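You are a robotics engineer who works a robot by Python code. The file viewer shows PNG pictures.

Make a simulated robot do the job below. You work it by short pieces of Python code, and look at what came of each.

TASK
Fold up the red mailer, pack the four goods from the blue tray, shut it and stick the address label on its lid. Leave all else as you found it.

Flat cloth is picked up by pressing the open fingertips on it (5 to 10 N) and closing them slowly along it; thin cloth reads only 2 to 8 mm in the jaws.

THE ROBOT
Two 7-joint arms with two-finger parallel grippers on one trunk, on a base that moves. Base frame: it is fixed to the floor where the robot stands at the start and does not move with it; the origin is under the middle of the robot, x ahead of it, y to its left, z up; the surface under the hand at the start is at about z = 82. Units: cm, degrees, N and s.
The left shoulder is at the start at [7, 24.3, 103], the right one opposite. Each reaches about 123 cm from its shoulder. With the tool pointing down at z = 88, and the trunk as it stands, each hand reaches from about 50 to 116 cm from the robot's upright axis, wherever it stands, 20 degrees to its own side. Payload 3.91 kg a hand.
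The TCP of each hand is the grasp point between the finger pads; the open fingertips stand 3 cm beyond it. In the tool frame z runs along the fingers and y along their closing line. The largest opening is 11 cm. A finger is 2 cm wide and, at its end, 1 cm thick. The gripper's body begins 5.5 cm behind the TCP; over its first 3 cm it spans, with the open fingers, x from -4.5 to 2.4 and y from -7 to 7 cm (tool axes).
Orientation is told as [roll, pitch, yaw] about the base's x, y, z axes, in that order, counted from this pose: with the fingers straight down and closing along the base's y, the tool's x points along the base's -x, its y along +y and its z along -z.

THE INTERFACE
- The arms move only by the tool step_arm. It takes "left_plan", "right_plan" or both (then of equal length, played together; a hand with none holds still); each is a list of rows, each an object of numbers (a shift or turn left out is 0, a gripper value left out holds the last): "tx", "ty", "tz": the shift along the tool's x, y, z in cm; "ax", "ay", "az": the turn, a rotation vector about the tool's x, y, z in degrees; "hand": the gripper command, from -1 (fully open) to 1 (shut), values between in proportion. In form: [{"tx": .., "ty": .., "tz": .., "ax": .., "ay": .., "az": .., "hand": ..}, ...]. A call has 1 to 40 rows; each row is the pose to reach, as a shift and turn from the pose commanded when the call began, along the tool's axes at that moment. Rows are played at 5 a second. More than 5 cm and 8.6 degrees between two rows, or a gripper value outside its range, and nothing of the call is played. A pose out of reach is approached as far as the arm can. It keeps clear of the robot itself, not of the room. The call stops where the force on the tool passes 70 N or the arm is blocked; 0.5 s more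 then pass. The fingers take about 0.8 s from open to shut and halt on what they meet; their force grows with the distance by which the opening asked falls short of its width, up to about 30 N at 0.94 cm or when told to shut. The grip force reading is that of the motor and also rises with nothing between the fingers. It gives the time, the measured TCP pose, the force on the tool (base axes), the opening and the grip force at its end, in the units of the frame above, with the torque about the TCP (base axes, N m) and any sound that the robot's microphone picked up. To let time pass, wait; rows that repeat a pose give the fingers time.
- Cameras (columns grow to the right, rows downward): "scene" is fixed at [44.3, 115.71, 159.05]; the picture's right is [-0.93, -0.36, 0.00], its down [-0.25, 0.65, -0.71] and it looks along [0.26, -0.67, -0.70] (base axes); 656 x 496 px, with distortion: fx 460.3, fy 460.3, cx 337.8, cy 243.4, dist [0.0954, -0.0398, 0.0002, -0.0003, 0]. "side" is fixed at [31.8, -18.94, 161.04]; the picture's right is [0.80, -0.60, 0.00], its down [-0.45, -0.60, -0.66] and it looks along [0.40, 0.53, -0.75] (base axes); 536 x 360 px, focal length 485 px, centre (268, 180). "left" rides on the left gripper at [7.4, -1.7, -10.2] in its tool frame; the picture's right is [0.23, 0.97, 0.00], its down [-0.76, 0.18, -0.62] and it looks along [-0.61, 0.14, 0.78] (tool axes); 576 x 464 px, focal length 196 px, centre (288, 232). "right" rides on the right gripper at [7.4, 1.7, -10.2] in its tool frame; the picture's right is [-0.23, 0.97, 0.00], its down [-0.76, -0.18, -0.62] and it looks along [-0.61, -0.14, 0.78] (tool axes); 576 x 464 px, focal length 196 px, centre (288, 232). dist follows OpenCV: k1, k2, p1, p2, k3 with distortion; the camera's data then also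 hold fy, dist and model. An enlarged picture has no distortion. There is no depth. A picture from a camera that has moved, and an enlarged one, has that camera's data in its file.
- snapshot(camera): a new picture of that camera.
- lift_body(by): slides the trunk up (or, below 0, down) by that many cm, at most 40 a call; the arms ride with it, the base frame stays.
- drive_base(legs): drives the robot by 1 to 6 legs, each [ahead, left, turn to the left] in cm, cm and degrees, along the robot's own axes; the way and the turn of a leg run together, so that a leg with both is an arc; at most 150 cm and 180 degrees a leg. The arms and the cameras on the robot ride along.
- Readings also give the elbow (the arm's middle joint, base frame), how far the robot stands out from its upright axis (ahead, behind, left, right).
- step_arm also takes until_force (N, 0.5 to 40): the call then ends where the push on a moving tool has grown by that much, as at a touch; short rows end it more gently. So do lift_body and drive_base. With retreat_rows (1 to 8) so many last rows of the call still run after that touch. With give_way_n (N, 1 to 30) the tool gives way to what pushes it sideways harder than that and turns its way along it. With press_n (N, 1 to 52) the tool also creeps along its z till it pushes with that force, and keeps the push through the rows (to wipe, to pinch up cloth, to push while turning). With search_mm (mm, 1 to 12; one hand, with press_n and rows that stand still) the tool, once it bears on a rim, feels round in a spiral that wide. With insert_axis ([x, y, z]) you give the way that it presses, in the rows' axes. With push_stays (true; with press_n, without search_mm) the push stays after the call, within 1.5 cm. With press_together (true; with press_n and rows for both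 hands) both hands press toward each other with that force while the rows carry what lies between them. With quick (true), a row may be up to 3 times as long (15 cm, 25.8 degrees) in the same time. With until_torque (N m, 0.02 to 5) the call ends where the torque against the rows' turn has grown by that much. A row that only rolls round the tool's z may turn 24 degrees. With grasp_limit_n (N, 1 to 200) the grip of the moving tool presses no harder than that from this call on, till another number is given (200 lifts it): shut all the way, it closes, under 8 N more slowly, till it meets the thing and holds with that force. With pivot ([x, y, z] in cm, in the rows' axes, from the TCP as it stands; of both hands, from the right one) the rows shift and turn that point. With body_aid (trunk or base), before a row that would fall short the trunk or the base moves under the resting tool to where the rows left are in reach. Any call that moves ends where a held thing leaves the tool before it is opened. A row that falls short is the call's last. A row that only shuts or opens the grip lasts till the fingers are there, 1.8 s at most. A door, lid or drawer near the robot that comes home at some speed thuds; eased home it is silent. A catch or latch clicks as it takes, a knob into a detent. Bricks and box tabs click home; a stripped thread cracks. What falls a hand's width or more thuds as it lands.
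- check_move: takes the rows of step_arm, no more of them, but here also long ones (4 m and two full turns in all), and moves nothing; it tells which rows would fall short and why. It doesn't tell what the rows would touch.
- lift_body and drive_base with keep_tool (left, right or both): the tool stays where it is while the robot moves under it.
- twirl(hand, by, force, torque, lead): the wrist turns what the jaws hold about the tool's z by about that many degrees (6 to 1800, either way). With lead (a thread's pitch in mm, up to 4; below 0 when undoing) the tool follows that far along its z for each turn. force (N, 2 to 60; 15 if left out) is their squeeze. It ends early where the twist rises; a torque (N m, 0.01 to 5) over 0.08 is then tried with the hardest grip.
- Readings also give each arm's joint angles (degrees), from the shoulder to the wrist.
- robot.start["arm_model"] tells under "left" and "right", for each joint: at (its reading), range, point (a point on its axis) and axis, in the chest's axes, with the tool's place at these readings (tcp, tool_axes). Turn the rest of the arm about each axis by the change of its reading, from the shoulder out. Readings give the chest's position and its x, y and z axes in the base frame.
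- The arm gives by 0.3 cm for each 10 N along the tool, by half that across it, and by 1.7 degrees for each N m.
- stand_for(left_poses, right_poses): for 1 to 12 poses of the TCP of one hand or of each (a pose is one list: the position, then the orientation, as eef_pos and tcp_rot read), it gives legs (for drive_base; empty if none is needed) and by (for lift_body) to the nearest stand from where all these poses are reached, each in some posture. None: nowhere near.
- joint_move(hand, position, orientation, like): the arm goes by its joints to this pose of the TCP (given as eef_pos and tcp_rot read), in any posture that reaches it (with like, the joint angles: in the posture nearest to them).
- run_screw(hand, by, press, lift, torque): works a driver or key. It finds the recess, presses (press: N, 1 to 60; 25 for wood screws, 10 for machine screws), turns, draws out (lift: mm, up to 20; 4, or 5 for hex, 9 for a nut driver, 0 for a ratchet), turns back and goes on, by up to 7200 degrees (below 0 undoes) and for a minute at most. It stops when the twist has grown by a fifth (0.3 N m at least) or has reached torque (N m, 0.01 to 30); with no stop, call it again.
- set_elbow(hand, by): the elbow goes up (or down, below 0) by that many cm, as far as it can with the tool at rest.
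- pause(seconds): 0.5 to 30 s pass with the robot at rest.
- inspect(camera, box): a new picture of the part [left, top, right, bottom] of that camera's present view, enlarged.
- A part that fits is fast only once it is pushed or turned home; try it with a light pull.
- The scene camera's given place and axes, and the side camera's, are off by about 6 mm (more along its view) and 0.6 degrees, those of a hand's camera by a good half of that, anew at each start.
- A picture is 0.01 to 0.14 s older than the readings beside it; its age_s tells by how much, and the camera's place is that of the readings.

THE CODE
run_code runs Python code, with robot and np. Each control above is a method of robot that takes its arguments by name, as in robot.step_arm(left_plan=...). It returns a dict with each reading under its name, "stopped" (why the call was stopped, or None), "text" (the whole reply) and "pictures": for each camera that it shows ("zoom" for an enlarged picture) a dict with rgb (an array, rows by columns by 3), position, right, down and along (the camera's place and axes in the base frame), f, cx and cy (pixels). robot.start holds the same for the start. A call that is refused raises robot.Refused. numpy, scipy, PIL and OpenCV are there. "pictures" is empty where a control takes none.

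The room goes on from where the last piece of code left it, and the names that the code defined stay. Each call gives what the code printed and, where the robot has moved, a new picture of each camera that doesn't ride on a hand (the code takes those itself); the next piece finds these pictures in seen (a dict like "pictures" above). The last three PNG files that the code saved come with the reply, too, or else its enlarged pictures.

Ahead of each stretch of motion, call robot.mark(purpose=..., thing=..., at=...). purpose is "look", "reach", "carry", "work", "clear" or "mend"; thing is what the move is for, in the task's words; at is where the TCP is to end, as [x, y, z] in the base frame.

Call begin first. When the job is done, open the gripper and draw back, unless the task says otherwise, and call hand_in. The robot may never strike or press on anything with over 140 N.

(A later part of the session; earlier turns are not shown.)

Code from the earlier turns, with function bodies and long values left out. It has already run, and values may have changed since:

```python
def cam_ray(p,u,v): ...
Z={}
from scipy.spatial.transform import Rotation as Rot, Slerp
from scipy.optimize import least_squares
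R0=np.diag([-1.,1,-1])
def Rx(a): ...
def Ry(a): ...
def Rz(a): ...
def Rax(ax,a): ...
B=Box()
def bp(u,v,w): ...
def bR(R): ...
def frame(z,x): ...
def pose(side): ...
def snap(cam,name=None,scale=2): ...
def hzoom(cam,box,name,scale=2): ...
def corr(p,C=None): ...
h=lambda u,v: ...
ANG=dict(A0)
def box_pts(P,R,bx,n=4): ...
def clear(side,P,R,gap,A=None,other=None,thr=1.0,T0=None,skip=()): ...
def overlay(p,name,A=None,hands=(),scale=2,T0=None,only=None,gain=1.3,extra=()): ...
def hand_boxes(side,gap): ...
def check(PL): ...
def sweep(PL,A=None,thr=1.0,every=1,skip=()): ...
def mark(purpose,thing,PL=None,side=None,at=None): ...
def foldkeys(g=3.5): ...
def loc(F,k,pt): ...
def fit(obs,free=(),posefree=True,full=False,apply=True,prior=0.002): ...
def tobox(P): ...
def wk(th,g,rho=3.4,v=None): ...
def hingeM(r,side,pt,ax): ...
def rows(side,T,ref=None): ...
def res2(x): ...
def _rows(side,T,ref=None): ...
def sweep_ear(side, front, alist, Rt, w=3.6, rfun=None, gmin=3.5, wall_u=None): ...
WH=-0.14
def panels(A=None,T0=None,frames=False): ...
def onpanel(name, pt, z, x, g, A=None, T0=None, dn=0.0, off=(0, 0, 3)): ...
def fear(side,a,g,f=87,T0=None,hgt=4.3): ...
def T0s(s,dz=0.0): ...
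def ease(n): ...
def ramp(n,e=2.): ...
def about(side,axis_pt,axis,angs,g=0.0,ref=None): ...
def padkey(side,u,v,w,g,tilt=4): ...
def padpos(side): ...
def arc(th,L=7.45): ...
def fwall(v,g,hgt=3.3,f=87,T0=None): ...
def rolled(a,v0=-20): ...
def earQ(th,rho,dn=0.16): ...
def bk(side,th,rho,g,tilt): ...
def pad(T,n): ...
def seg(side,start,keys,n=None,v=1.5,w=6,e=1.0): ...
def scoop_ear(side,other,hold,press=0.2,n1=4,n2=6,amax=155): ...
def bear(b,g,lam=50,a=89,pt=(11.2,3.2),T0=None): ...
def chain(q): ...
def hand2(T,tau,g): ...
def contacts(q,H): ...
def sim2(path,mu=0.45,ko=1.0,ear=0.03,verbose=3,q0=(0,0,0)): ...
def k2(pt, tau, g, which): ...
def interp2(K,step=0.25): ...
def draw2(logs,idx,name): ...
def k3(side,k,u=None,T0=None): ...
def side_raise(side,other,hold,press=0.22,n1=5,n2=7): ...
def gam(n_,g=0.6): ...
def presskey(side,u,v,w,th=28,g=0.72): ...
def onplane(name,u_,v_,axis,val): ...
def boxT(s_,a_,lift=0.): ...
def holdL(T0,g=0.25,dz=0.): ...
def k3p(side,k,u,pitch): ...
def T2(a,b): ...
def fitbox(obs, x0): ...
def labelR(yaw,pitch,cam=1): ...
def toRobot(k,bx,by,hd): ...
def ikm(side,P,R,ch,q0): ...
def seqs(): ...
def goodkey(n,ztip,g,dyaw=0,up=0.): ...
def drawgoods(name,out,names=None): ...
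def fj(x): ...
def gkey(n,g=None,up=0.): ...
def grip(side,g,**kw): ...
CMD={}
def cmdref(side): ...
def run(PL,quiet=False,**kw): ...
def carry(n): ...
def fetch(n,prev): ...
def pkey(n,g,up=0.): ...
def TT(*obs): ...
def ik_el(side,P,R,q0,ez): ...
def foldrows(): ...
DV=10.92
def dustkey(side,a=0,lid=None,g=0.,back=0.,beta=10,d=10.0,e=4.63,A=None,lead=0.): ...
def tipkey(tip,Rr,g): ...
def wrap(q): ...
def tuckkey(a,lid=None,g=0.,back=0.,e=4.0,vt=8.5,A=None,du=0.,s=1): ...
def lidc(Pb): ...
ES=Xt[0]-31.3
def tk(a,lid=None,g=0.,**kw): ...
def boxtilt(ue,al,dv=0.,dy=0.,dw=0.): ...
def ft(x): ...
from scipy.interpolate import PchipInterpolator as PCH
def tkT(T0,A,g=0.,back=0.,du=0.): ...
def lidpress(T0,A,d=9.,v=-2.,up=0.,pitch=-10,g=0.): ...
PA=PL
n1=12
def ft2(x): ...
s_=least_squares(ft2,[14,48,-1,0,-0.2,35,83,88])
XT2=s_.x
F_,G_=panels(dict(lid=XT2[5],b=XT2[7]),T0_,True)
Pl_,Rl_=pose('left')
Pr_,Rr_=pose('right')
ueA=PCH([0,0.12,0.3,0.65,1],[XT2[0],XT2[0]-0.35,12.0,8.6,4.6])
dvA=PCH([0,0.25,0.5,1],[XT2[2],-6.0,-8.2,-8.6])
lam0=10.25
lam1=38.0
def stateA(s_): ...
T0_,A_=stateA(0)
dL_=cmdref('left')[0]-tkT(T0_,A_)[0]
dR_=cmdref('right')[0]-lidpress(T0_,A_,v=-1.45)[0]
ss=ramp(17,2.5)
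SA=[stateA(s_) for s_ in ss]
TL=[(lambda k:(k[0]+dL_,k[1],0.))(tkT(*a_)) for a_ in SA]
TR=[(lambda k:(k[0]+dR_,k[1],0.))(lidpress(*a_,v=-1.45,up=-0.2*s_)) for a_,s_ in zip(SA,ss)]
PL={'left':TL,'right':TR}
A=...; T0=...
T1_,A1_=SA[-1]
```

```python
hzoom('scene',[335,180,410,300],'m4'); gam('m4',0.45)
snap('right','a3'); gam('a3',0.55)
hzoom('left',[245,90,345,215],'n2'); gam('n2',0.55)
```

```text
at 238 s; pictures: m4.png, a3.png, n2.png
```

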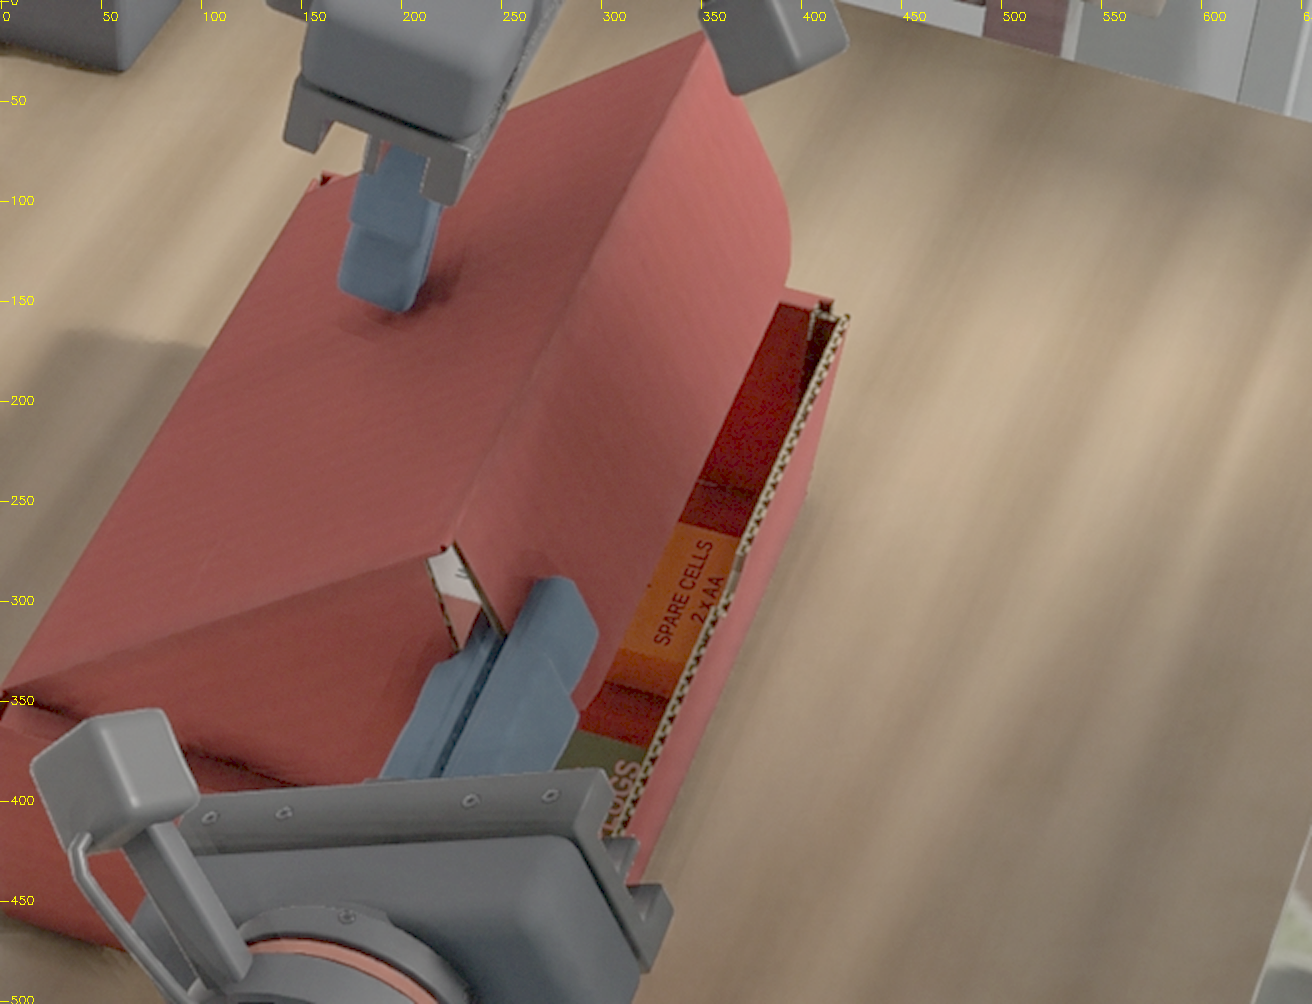

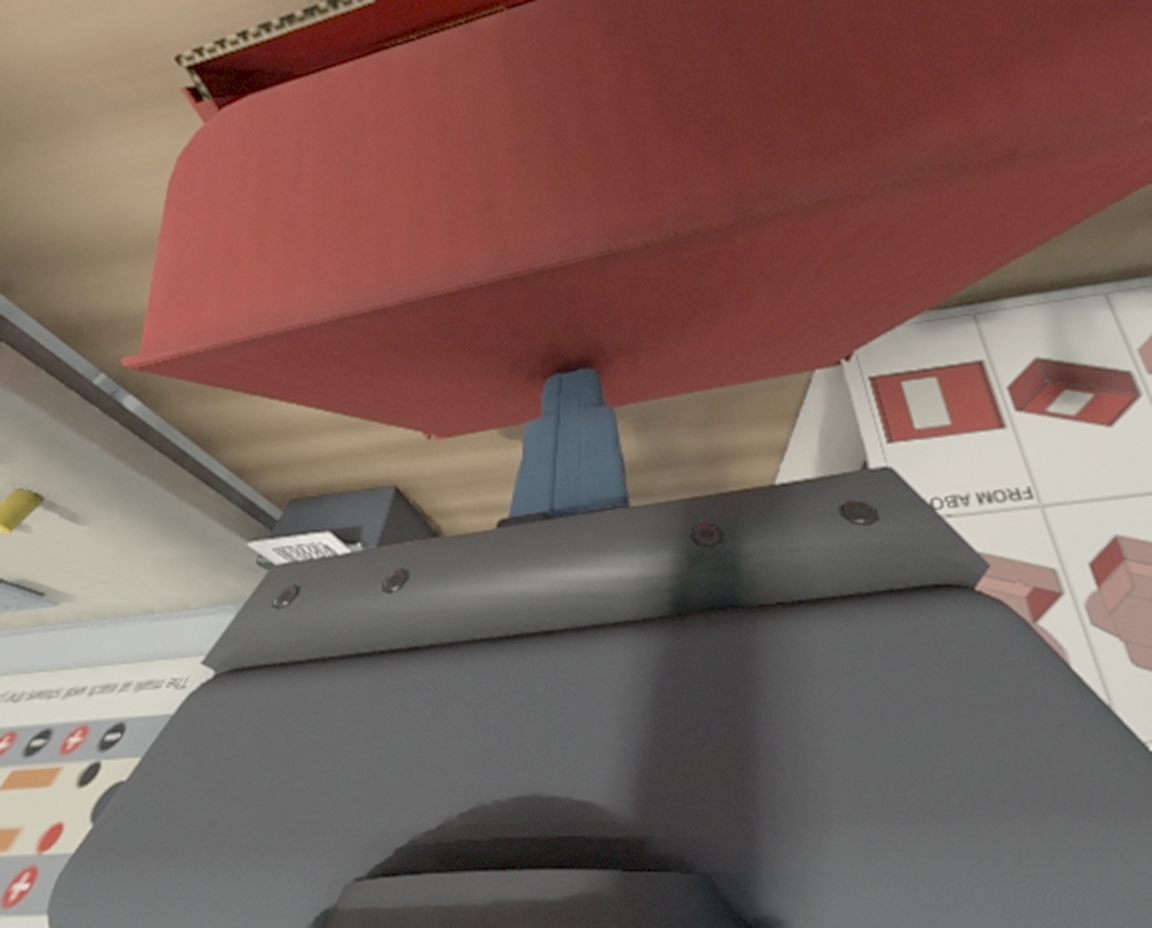

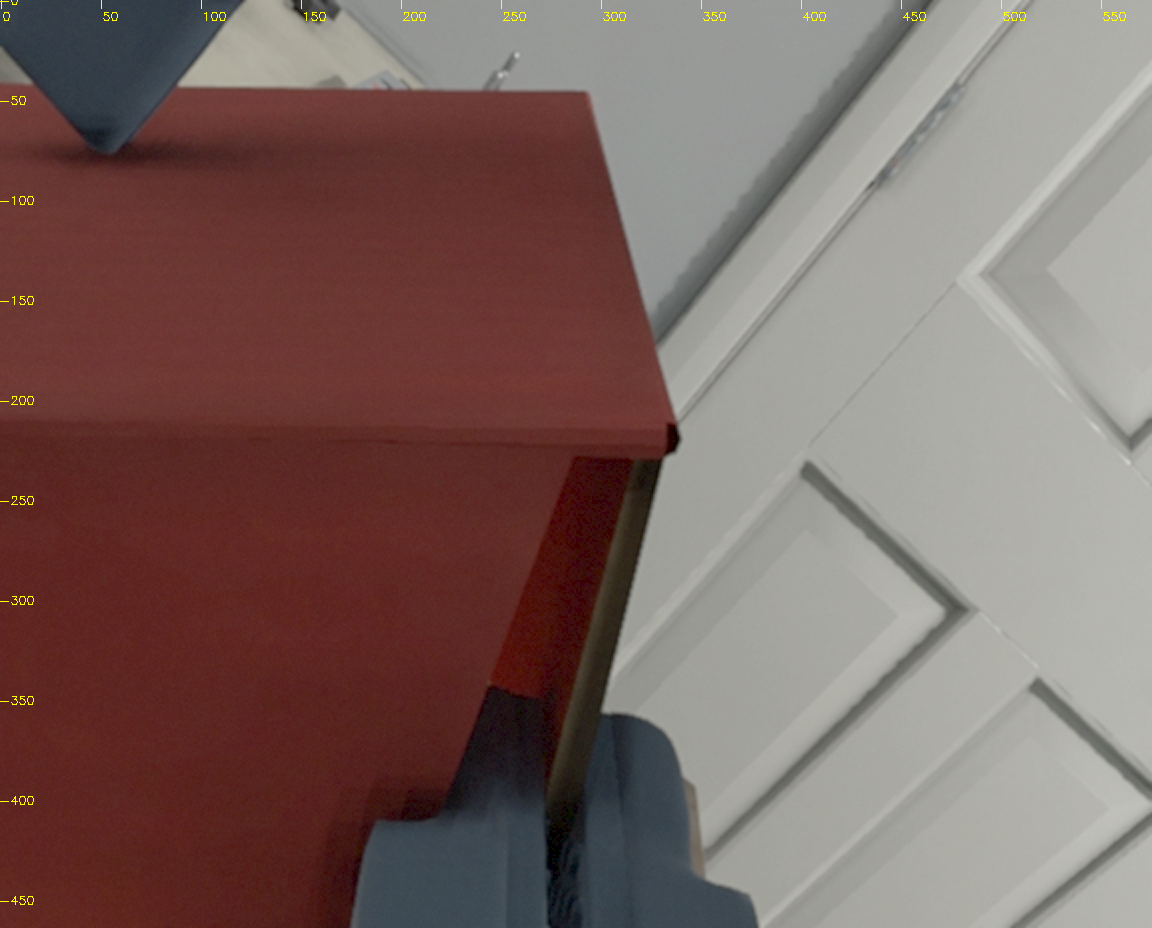

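```python
B.c=T1_[1].copy(); B.c[2]=78.25; ANG.update(A1_); ANG.update(f=86.5,dL=86,dR=86)
obs=[('m1',326,650,'base',(8.05,12.12,-0.2)),('m1',317,533,'oL',(8.02,19.72)),('m1',657,750,'base',(-8.05,12.12,-0.2)),
('m4',846,317,'f',(-15.75,-11.75)),('m4',832,300,'oR',(-8.02,-19.8)),('m4',322,173,'oR',(8.02,-19.8)),('m4',453,542,'lid',(31.3,DV)),('m4',703,31,'lid',(31.3,-DV)),('m4',640,760,'f',(-15.75,0),(-15.75,1)),('m4',808,497,'base',(-8.15,-12.0,-0.2)),
('a3',181,60,'f',(-15.75,-11.75)),('a3',183,90,'oR',(-8.02,-19.8)),('a3',122,362,'lid',(31.3,-DV)),('a3',340,8,'f',(-15.75,0),(-15.75,1)),('a3',700,232,'lid',(31.3,0),(31.3,1)),
('a2',17,291,'lid',(15.75,DV)),('a2',614,298,'lid',(31.3,DV)),('a2',593,206,'lid',(31.3,-DV))]
fit(obs,free=('f','lid','b'))
# the tuck's lower edge: line seen by two cameras
def plane(name,a,b):
    q=corr(Z[name]); o,d1=cam_ray(q,*h(*a)); _,d2=cam_ray(q,*h(*b)); return tobox(o),Rz(-B.yaw)@np.cross(d1,d2)
p1=plane('m4',(770,325),(620,655)); p2=plane('a3',(300,78),(520,5))
for vv in (-6,0): 
    M=np.array([p1[1][[0,2]],p2[1][[0,2]]]); rhs=np.array([p1[1]@p1[0]-p1[1][1]*vv,p2[1]@p2[0]-p2[1][1]*vv]); print('two-view',np.linalg.solve(M,rhs).round(2))
F_,G_=panels(frames=True); Hh=tobox(loc(F_,'lid',(15.75,0,WH))); Th=tobox(loc(F_,'lid',(31.3,0,WH))); print('H',Hh.round(2),'T',Th.round(2),'theta',180-ANG['b']-ANG['lid'])
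for nm_,pl_,vv in (('scene',p1,0),('right',p2,-5)):
  for Lt in (6.9,7.2):
    an=np.radians(np.linspace(40,80,801)); X=np.stack([Th[0]-Lt*np.cos(an)-0.135*np.sin(an),np.full(801,vv),Th[2]-Lt*np.sin(an)+0.135*np.cos(an)],1)
    i=np.argmin(np.abs((X-pl_[0])@pl_[1])); print(nm_,Lt,'dir',np.degrees(an[i]).round(1),'tip',X[i].round(2),'r',np.hypot(*(X[i]-Hh)[[0,2]]).round(2))
Fw=tobox(loc(F_,'f',(-15.75,0,0))); print('front wall inner top',Fw.round(2),'r',np.hypot(*(Fw-Hh)[[0,2]]).round(2))
print('orange top-front?',onplane('m4',738,537,2,1.5).round(2),onplane('m4',680,521,2,1.5).round(2),onplane('m4',690,665,2,1.5).round(2),onplane('m4',622,648,2,1.5).round(2))
```

```text
pose [69.22 43.71 78.25] 0.38  {'f': np.float64(85.8), 'lid': np.float64(51.4), 'b': np.float64(89.7)} res mm [-1.   0.8 -0.3 -0.3  0.9  1.3 -1.4 -1.7 -1.4  0.5 -2.5  1.  -2.5  1.4
  2.2 -1.2  1.2  0.3 -0.9 -2.6  1.2  1.1 -2.6 -0.4 -0.4  0.7  1.9  0.2
 -0.4 -1.3 -1.2 -0.5 -0.4]
two-view [-7.34 10.06]
two-view [-7.34 10.04]
H [8.11 0.   7.54] T [-3.99  0.   17.31] theta 38.92483022656993
scene 6.9 dir 58.7 tip [-7.69  0.   11.48] r 16.28
scene 7.2 dir 61.0 tip [-7.59  0.   11.08] r 16.09
right 6.9 dir 62.4 tip [-7.31 -5.   11.26] r 15.86
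right 7.2 dir 63.6 tip [-7.32 -5.   10.92] r 15.79
front wall inner top [-8.49 -0.    7.53] r 16.6
orange top-front? [-7.04 -7.72  1.5 ] [-5.23 -7.75  1.5 ] [-7.25 -2.2   1.5 ] [-5.23 -2.15  1.5 ]
at 238 s; pictures: none, as the robot has not moved
```

```python
ax_=Rz(B.yaw)@np.array([0,-1.,0]); Hw=bp(*Hh)
def lidrot(side,dth,g=0.,ref=None):
    P,R=ref or cmdref(side); M=Rax(ax_,dth)
    if side=='left': return (Hw+M@(P-Hw),M@R,g)
    e_=R@np.array([0.93,0,2.95]); return (Hw+M@(P+e_-Hw)-e_,R,g)
th0=180-ANG['b']-ANG['lid']; ANG['tuck']=101
for dth in (15,16,17,18):
    k_=lidrot('left',dth,ref=pose('left')); pts=box_pts(k_[0],k_[1],hand_boxes('left',0.2)['tip-1']); 
    F_,G_=panels({'lid':ANG['lid']+dth},frames=True)
    print(dth,'finger low',min(tobox(p_)[2] for p_ in pts).round(2),'tuck tip',tobox(loc(F_,'tuck',(38.2,0,-0.27))).round(2))
DT=17.0; ss=ramp(8,1.5)
PL={sd:[lidrot(sd,DT*s_) for s_ in ss] for sd in ('left','right')}; check(PL)
mark('work','lid of the red mailer, tuck flap going in',PL,'left'); r=run(PL)
ANG['lid']+=DT
hzoom('scene',[335,180,410,300],'m4'); gam('m4',0.45); snap('right','a3'); gam('a3',0.55)
```

```text
15 finger low 8.5 tuck tip [-7.78 -0.    7.15]
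16 finger low 8.25 tuck tip [-7.77  0.    6.87]
17 finger low 8.01 tuck tip [-7.75 -0.    6.6 ]
18 finger low 7.76 tuck tip [-7.73  0.    6.32]
8 rows: every row is in reach
t 240.0 stopped: None
  left [61.92, 55.35, 87.43] [91.6, 80.8, -177.9] F [-1.4, 1.4, 0.5] T [0.16, 0.45, -0.19] w 0.18 g 30.8 q [82, 54, -121, 96, -157, -54, 51] el [31, 101, 118]
  right [69.61, 42.13, 92.25] [-0.2, -10.2, 1.2] F [1.0, -0.1, 6.6] T [-0.03, -0.02, 0.0] w 0.0 g 20.5 q [106, 12, -126, 94, -87, 55, -101] el [49, 2, 138]
  >> left joints allow a turn about the tool's z of: [220.0, -130.0] | right joints allow a turn about the tool's z of: [280.0, -70.0]
  off left [-0.13  0.14 -0.14] 0.8
  off right [0.04 0.28 0.46] 0.3
at 240 s; pictures: scene, side, m4.png, a3.png
```

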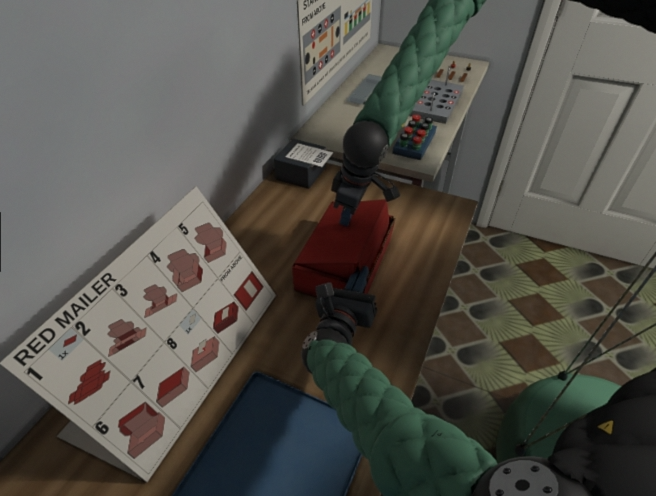

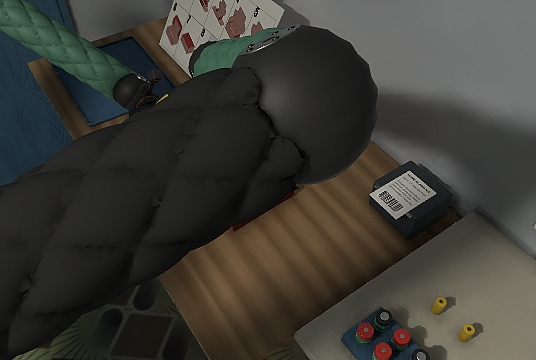

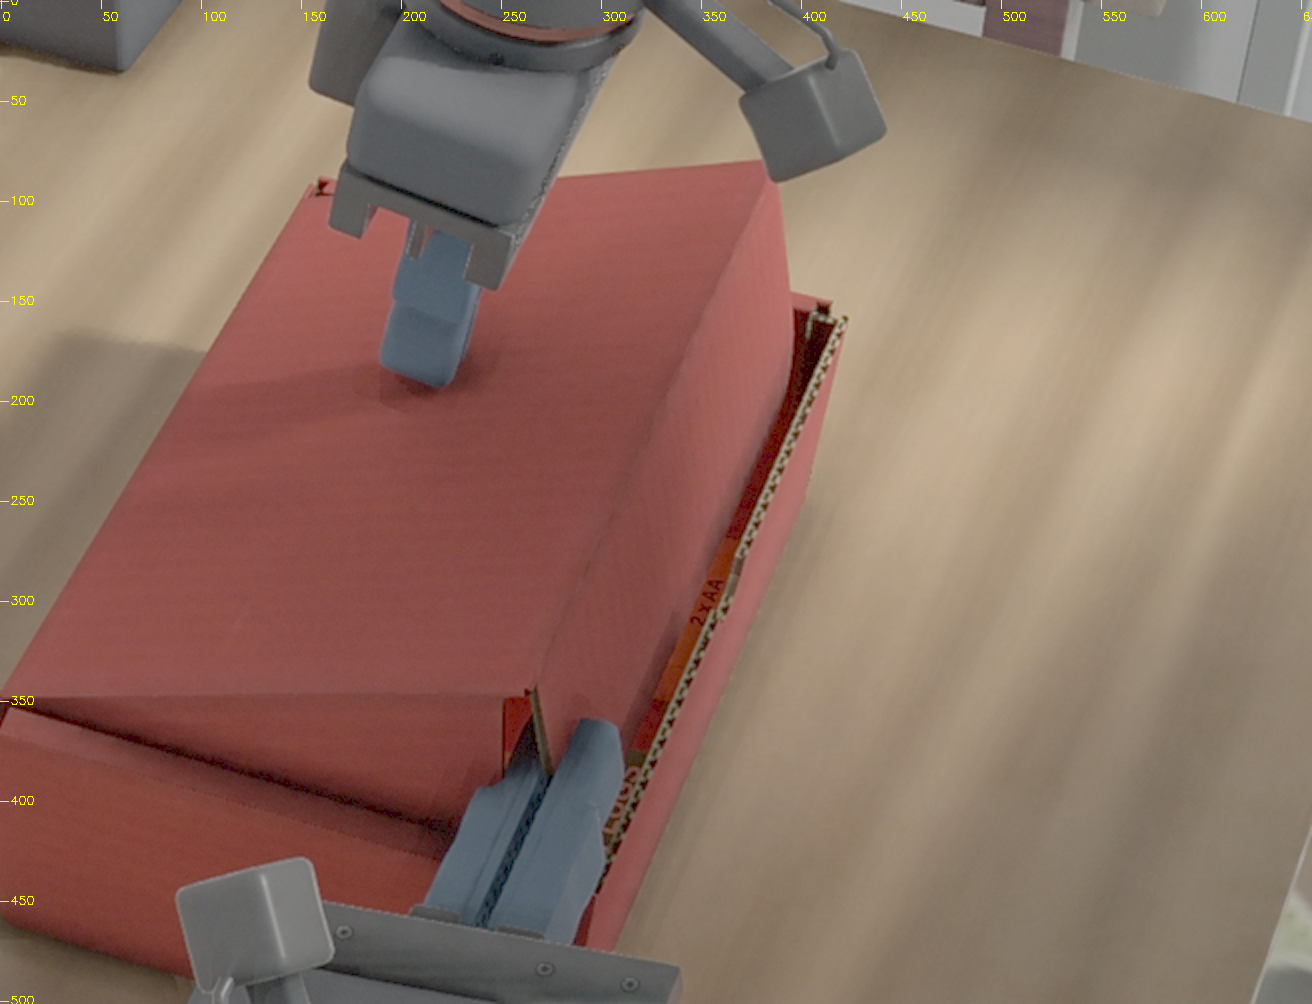

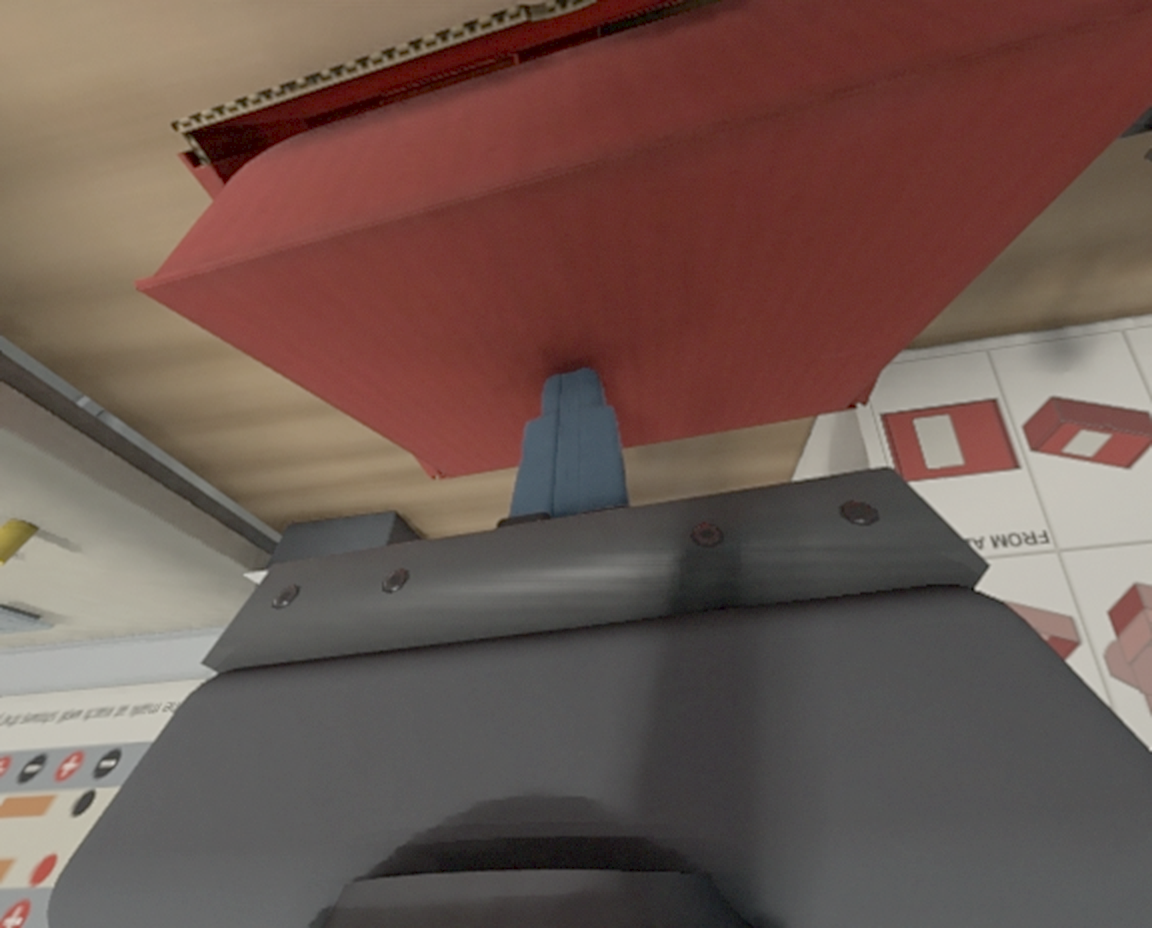

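```python
P,R=cmdref('left')
rel=[(P+R[:,1]*d_,R,g_) for d_,g_ in ((0.15,0.7),(0.42,1.3),(0.7,1.8))]
out_=(rel[-1][0]-R[:,2]*3.9,R,1.8)
def Lori(dn,yw,roll=0):
    z_=Rz(B.yaw-90+yw)@Ry(dn)@[1,0,0]; return frame(z_,[0,0,1])@Rz(roll)
def touchkey(side,X,R,n,g=0.):
    # put the fingertips' corner that leads along -n on the point X
    cs=np.array([[a*0.93,b*0.93,2.95] for a in(-1,1) for b in(-1,1)])@R.T; d_=cs@n; w_=np.exp(-(d_-d_.min())/0.08); c_=(cs*w_[:,None]).sum(0)/w_.sum()
    return (np.array(X)-c_,R,g)
nL=Rz(B.yaw)@np.array([0,1.,0])
def tipb(pt,al): 
    e_=np.array([8.15,0,-0.27]); return bp(*(e_+Ry(al)@(np.array(pt)-e_)))
for dn,yw in ((12,0),(20,0),(20,25),(20,45),(30,45),(15,40),(35,60)):
    Rl=Lori(dn,yw); kc=touchkey('left',bp(-4.5,12.7,4.6),Rl,nL)
    T=rel+seg('left',rel[-1],[out_,(out_[0]+[0.5,1.2,-0.8],Slerp([0,1],Rot.from_matrix([R,Rl]))(0.3).as_matrix(),1.0),kc],v=1.8,w=7)
    T+=[touchkey('left',tipb((-4.5,12.1,4.6),a_),Rl,nL) for a_ in (0,10,20,30,38,20,0)]
    r_=robot.check_move(left_plan=rows('left',T)); print(dn,yw,r_['text'][:130],clear('left',*kc,thr=1.5,skip=('oL','eFL','s2L','s1L','eBL')))
```

```text
12 0 every row is in reach ['tip+1/dL:1.4', 'tip-1/dL:1.3', 'body/table:1.4']
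20 0 every row is in reach ['tip+1/dL:1.4', 'tip-1/dL:1.3']
20 25 every row is in reach ['tip+1/dL:1.4']
20 45 every row is in reach ['tip+1/dL:1.4']
30 45 every row is in reach ['tip+1/dL:1.4']
15 40 every row is in reach ['tip+1/dL:1.4']
35 60 every row is in reach ['tip+1/dL:1.4']
at 240 s; pictures: scene, side
```

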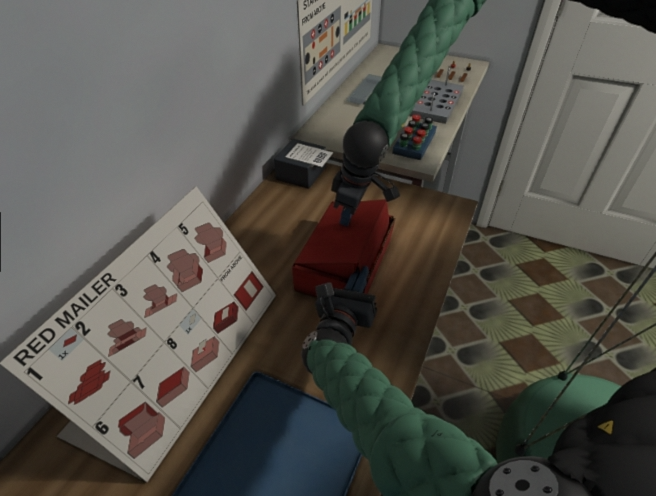

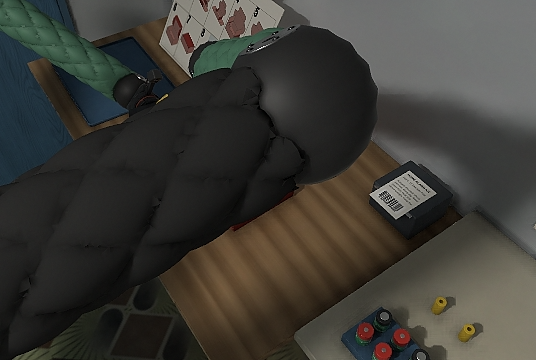

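```python
Rl=Lori(25,8); kc=touchkey('left',bp(-4.5,12.75,4.6),Rl,nL)
TL=rel+seg('left',rel[-1],[out_,(out_[0]+[0.5,1.2,-0.8],Slerp([0,1],Rot.from_matrix([R,Rl]))(0.3).as_matrix(),1.0),kc],v=1.5,w=6,e=1.2)
r0=(*cmdref('right'),0.); DT=15.5; ss=ramp(7,1.2)
TR=[r0]*7+[lidrot('right',DT*s_) for s_ in ss]; n_=max(len(TL),len(TR))
PL={'left':pad(TL,n_),'right':pad(TR,n_)}; print(len(TL),len(TR),[tobox(k_[0]+k_[1]@[0,0,3])[1].round(1) for k_ in TL]); check(PL)
mark('work','lid of the red mailer',PL,'right'); r=run(PL)
ANG['lid']+=DT; ANG['tuck']=90
hzoom('scene',[280,180,420,320],'m4'); gam('m4',0.5); snap('right','a3'); gam('a3',0.55); snap('left','a2'); gam('a2',0.55)
```

```text
12 14 [np.float64(8.5), np.float64(8.5), np.float64(8.5), np.float64(9.2), np.float64(10.6), np.float64(12.1), np.float64(13.3), np.float64(13.7), np.float64(13.7), np.float64(13.6), np.float64(13.4), np.float64(13.2)]
14 rows: every row is in reach
t 243.1 stopped: None
  left [64.77, 59.63, 83.28] [0.2, 65.1, 98.6] F [-0.5, -0.5, -0.2] T [0.02, -0.03, -0.01] w 0.02 g 23.0 q [96, 52, -136, 98, -164, -35, 51] el [32, 100, 126]
  right [69.02, 42.18, 90.0] [0.1, -10.1, 1.2] F [-1.0, 0.6, 4.6] T [0.0, 0.02, 0.02] w 0.0 g 20.7 q [105, 11, -126, 94, -88, 54, -100] el [50, 2, 136]
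  >> left joints allow a turn about the tool's z of: [220.0, -130.0] | right joints allow a turn about the tool's z of: [280.0, -70.0]
  off left [-0.27  0.04  0.03] 0.1
  off right [-0.06  0.34  0.5 ] 0.3
at 243 s; pictures: scene, side, m4.png, a3.png, a2.png
```

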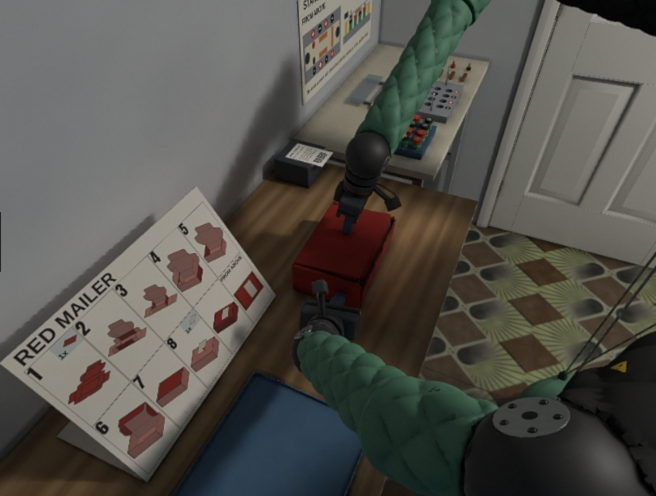

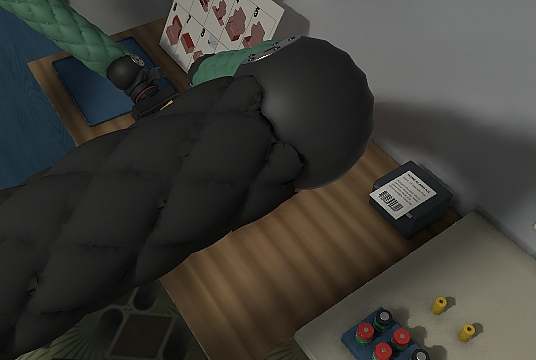

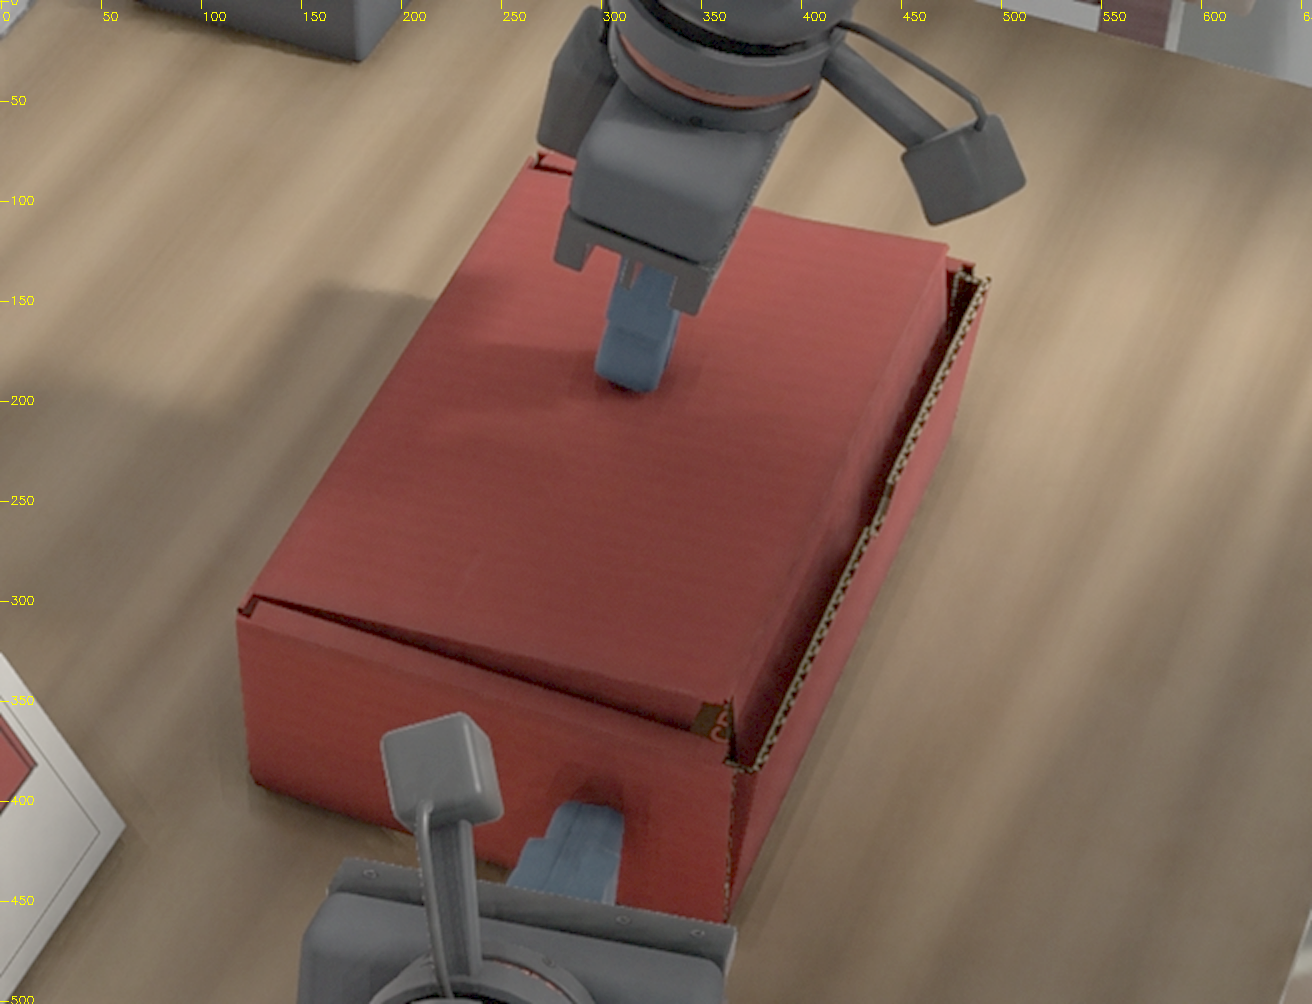

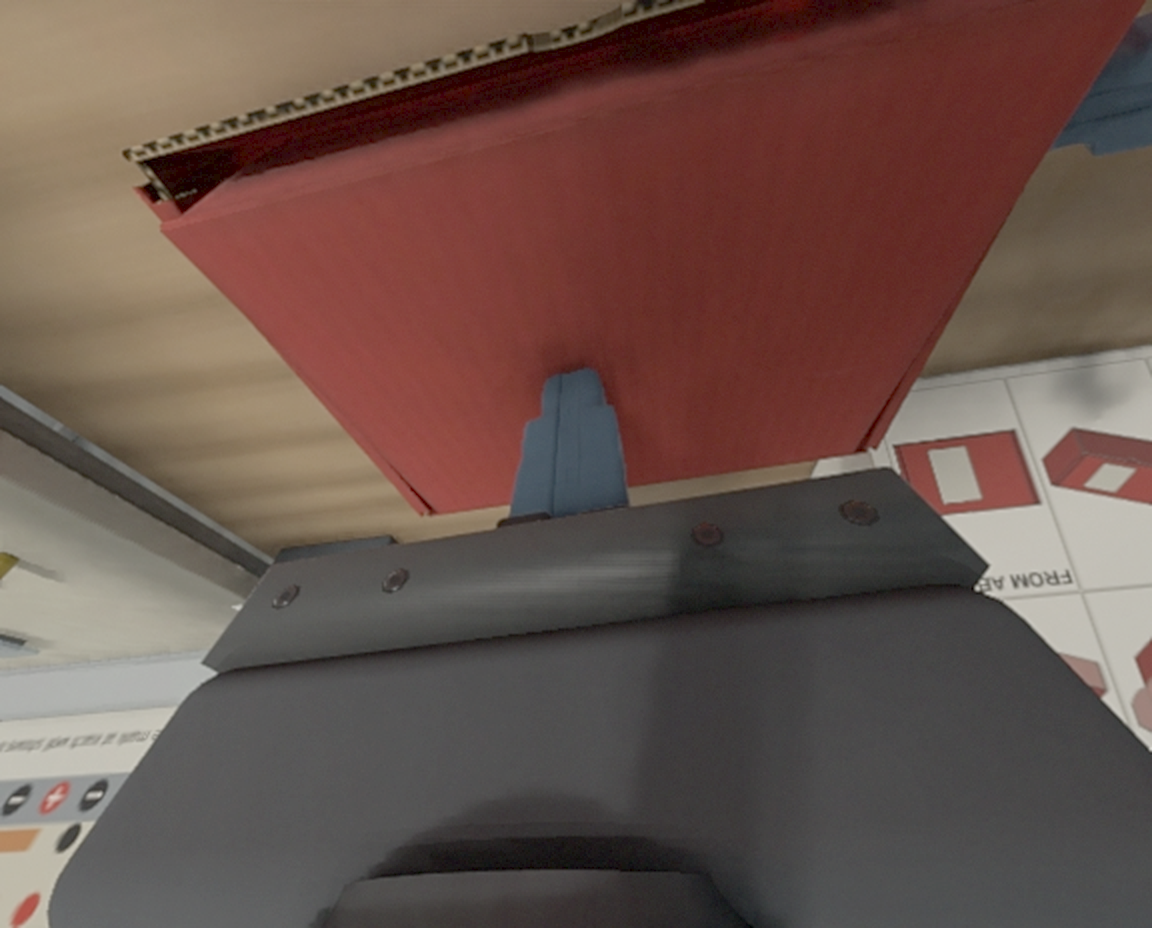

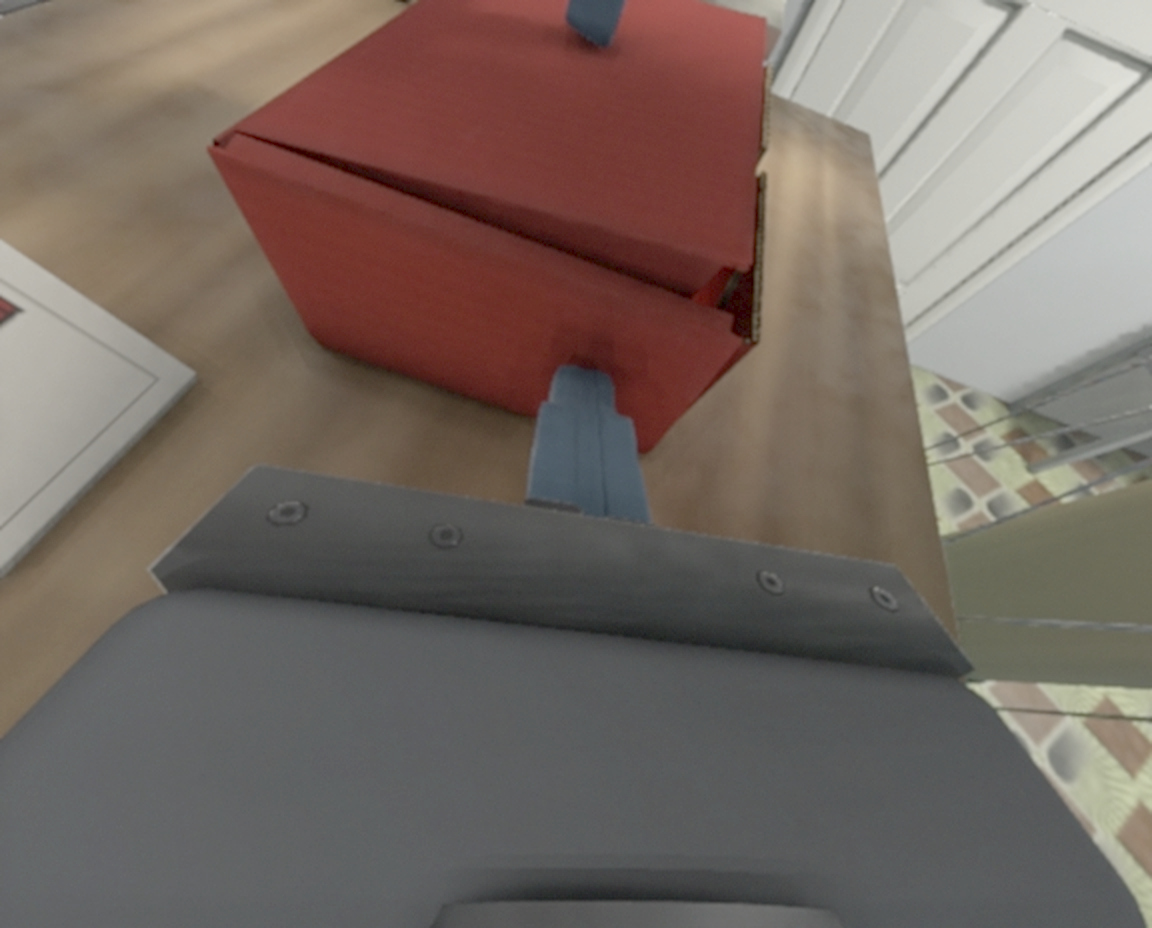

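```python
CMD['right']=(pose('right')[0]-[0,0,0.13],cmdref('right')[1])
P,R=cmdref('right')
PL={'right':[(P+[0,-0.1,0.5],R,0.),(P+[-0.2,-0.6,1.3],R,0.),(P+[-0.5,-1.6,2.0],R,0.)]}
mark('mend','goods in the red mailer, to be slid clear of the tuck flap',at=bp(-4.5,-14.5,6.8)); r=run(PL)
hzoom('scene',[280,180,420,320],'m5'); gam('m5',0.5); snap('left','a2'); gam('a2',0.55)
```

```text
t 244.1 stopped: None
  left [64.74, 59.6, 83.32] [0.2, 65.1, 98.6] F [0.4, -0.3, -0.1] T [-0.01, -0.01, -0.01] w 0.02 g 23.5 q [96, 52, -136, 98, -164, -35, 51] el [33, 100, 126]
  right [68.63, 40.46, 92.04] [0.1, -10.2, 1.2] F [0.8, -0.2, -0.3] T [0.01, 0.04, -0.02] w 0.0 g 20.9 q [106, 14, -126, 97, -88, 54, -100] el [49, 0, 138]
  >> right joints allow a turn about the tool's z of: [280.0, -70.0]
  off right [ 0.11 -0.12  0.17] 0.3
at 244 s; pictures: scene, side, m5.png, a2.png
```

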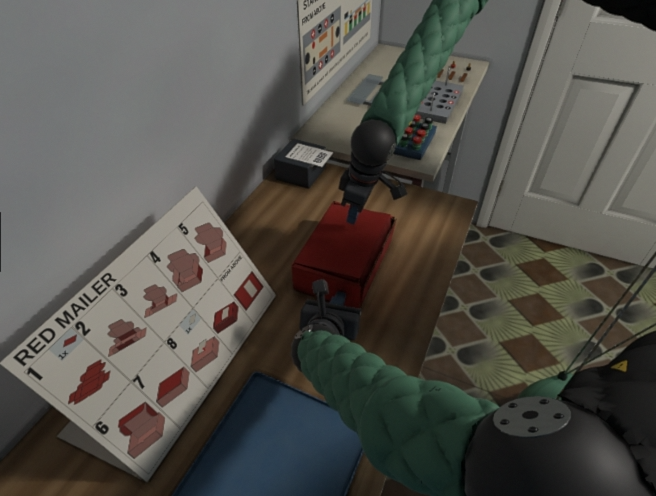

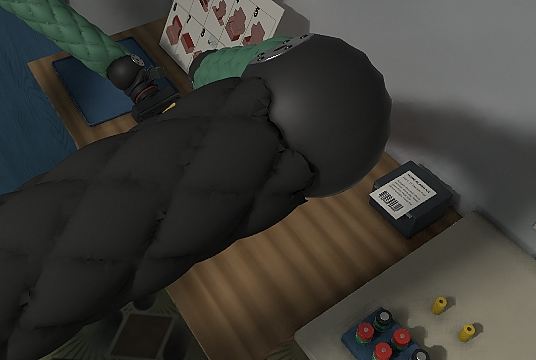

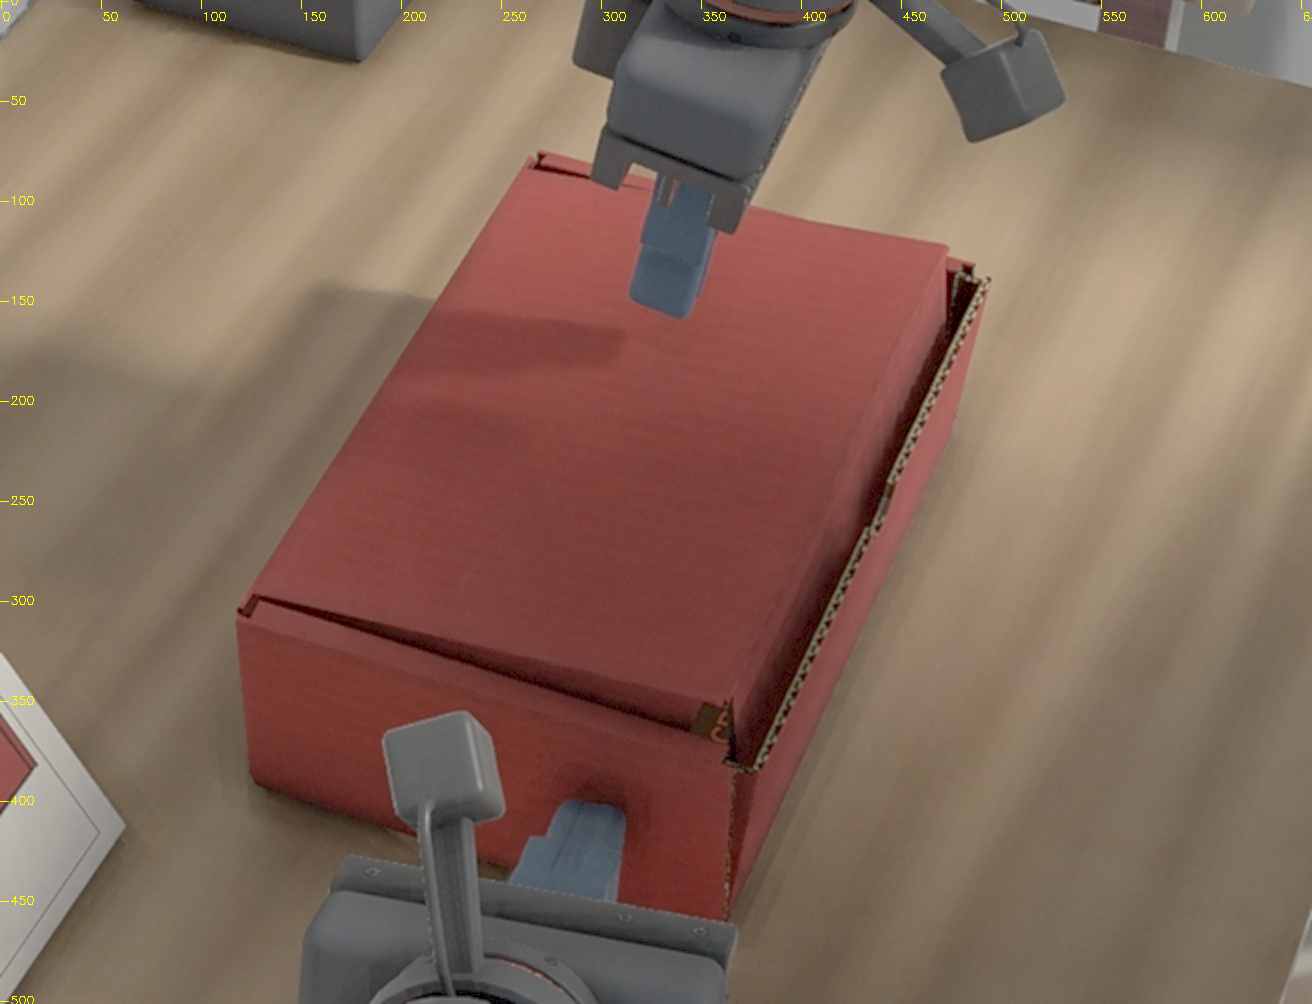

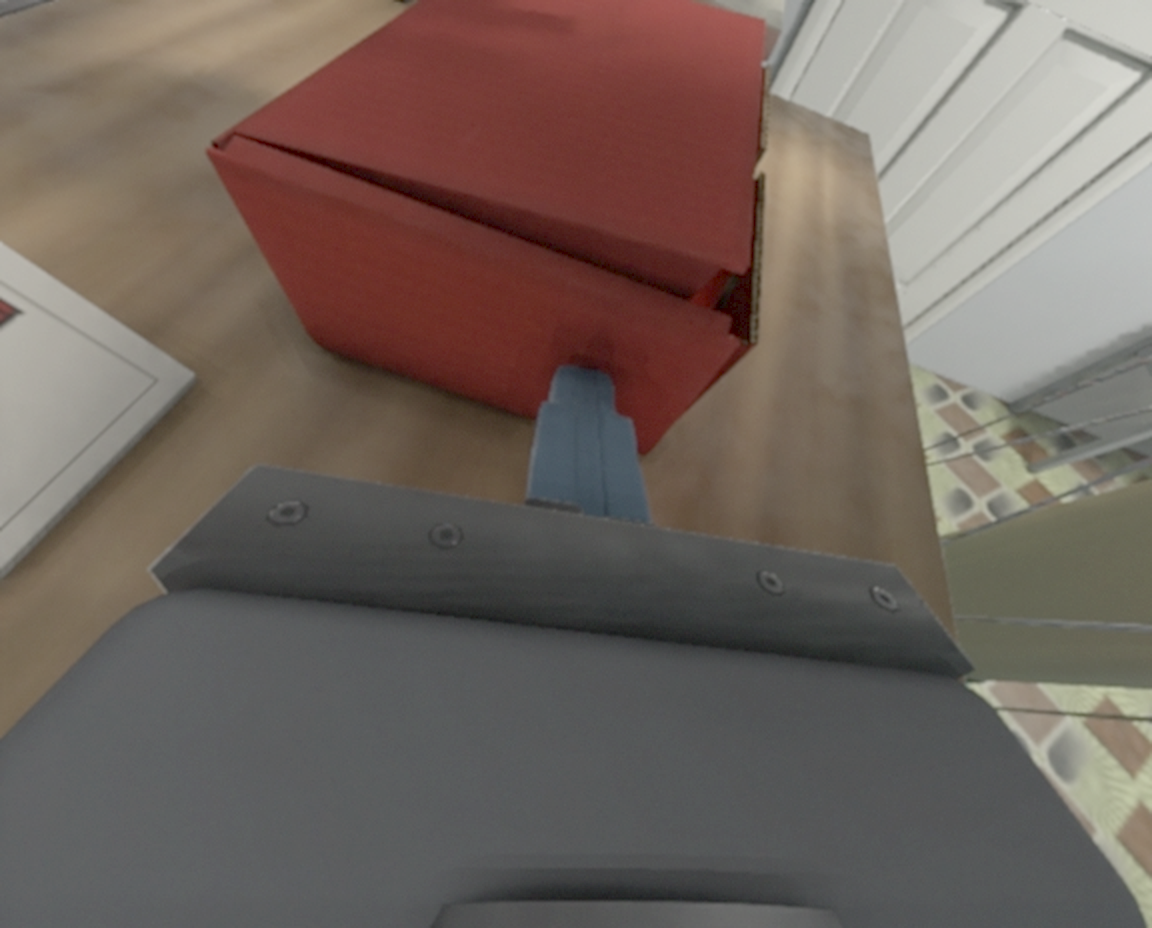

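```python
CMD['left']=(pose('left')[0],cmdref('left')[1]); CMD['right']=(pose('right')[0],cmdref('right')[1])
Rr=bR(Rx(32)@Ry(-5)@R0); P,R=cmdref('right'); Rm=Slerp([0,1],Rot.from_matrix([R,Rr]))
def sq(al,inter): return touchkey('left',tipb((-4.5,12.15-inter,4.6),al),Rl,nL),touchkey('right',tipb((-4.5,-12.15+inter,4.6),al),Rr,-nL)
kR=[tipkey((-2.6,-12,10.6),Rm(0.5).as_matrix(),0.),tipkey((-3.8,-15,8),Rm(0.85).as_matrix(),0.),sq(0,-0.7)[1]]
TR=seg('right',(P,R,0.),kR,v=2.8,w=7,e=1.2); l0=(*cmdref('left'),0.)
PL={'right':TR+[sq(0,-0.1)[1],sq(0,0.22)[1]],'left':[l0]*len(TR)+[sq(0,-0.1)[0],sq(0,0.22)[0]]}
sweep({'right':TR},thr=0.7); check({sd:PL[sd]+[sq(a_,0.22)[i] for a_ in (10,20,30,38,20,0)] for i,sd in enumerate(('left','right'))})
r=run(PL)
```

```text
17 rows: every row is in reach
t 246.8 stopped: None
  left [65.27, 58.99, 83.27] [0.2, 65.1, 98.6] F [1.1, 8.7, 1.1] T [-0.01, -0.03, -0.01] w 0.02 g 23.4 q [96, 52, -136, 97, -164, -34, 51] el [33, 100, 126]
  right [64.99, 29.27, 84.47] [31.9, -4.4, -2.1] F [0.4, -8.0, -1.2] T [-0.24, -0.01, 0.01] w 0.0 g 20.6 q [94, 37, -121, 104, -81, 30, -121] el [42, -20, 126]
  >> left joints allow a turn about the tool's z of: [220.0, -130.0] | right joints allow a turn about the tool's z of: [330.0, -50.0]
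  off right [-0.02 -0.11 -0.41] 0.3
  off left [0.23 0.22 0.02] 0.1
at 247 s; pictures: scene, side
```

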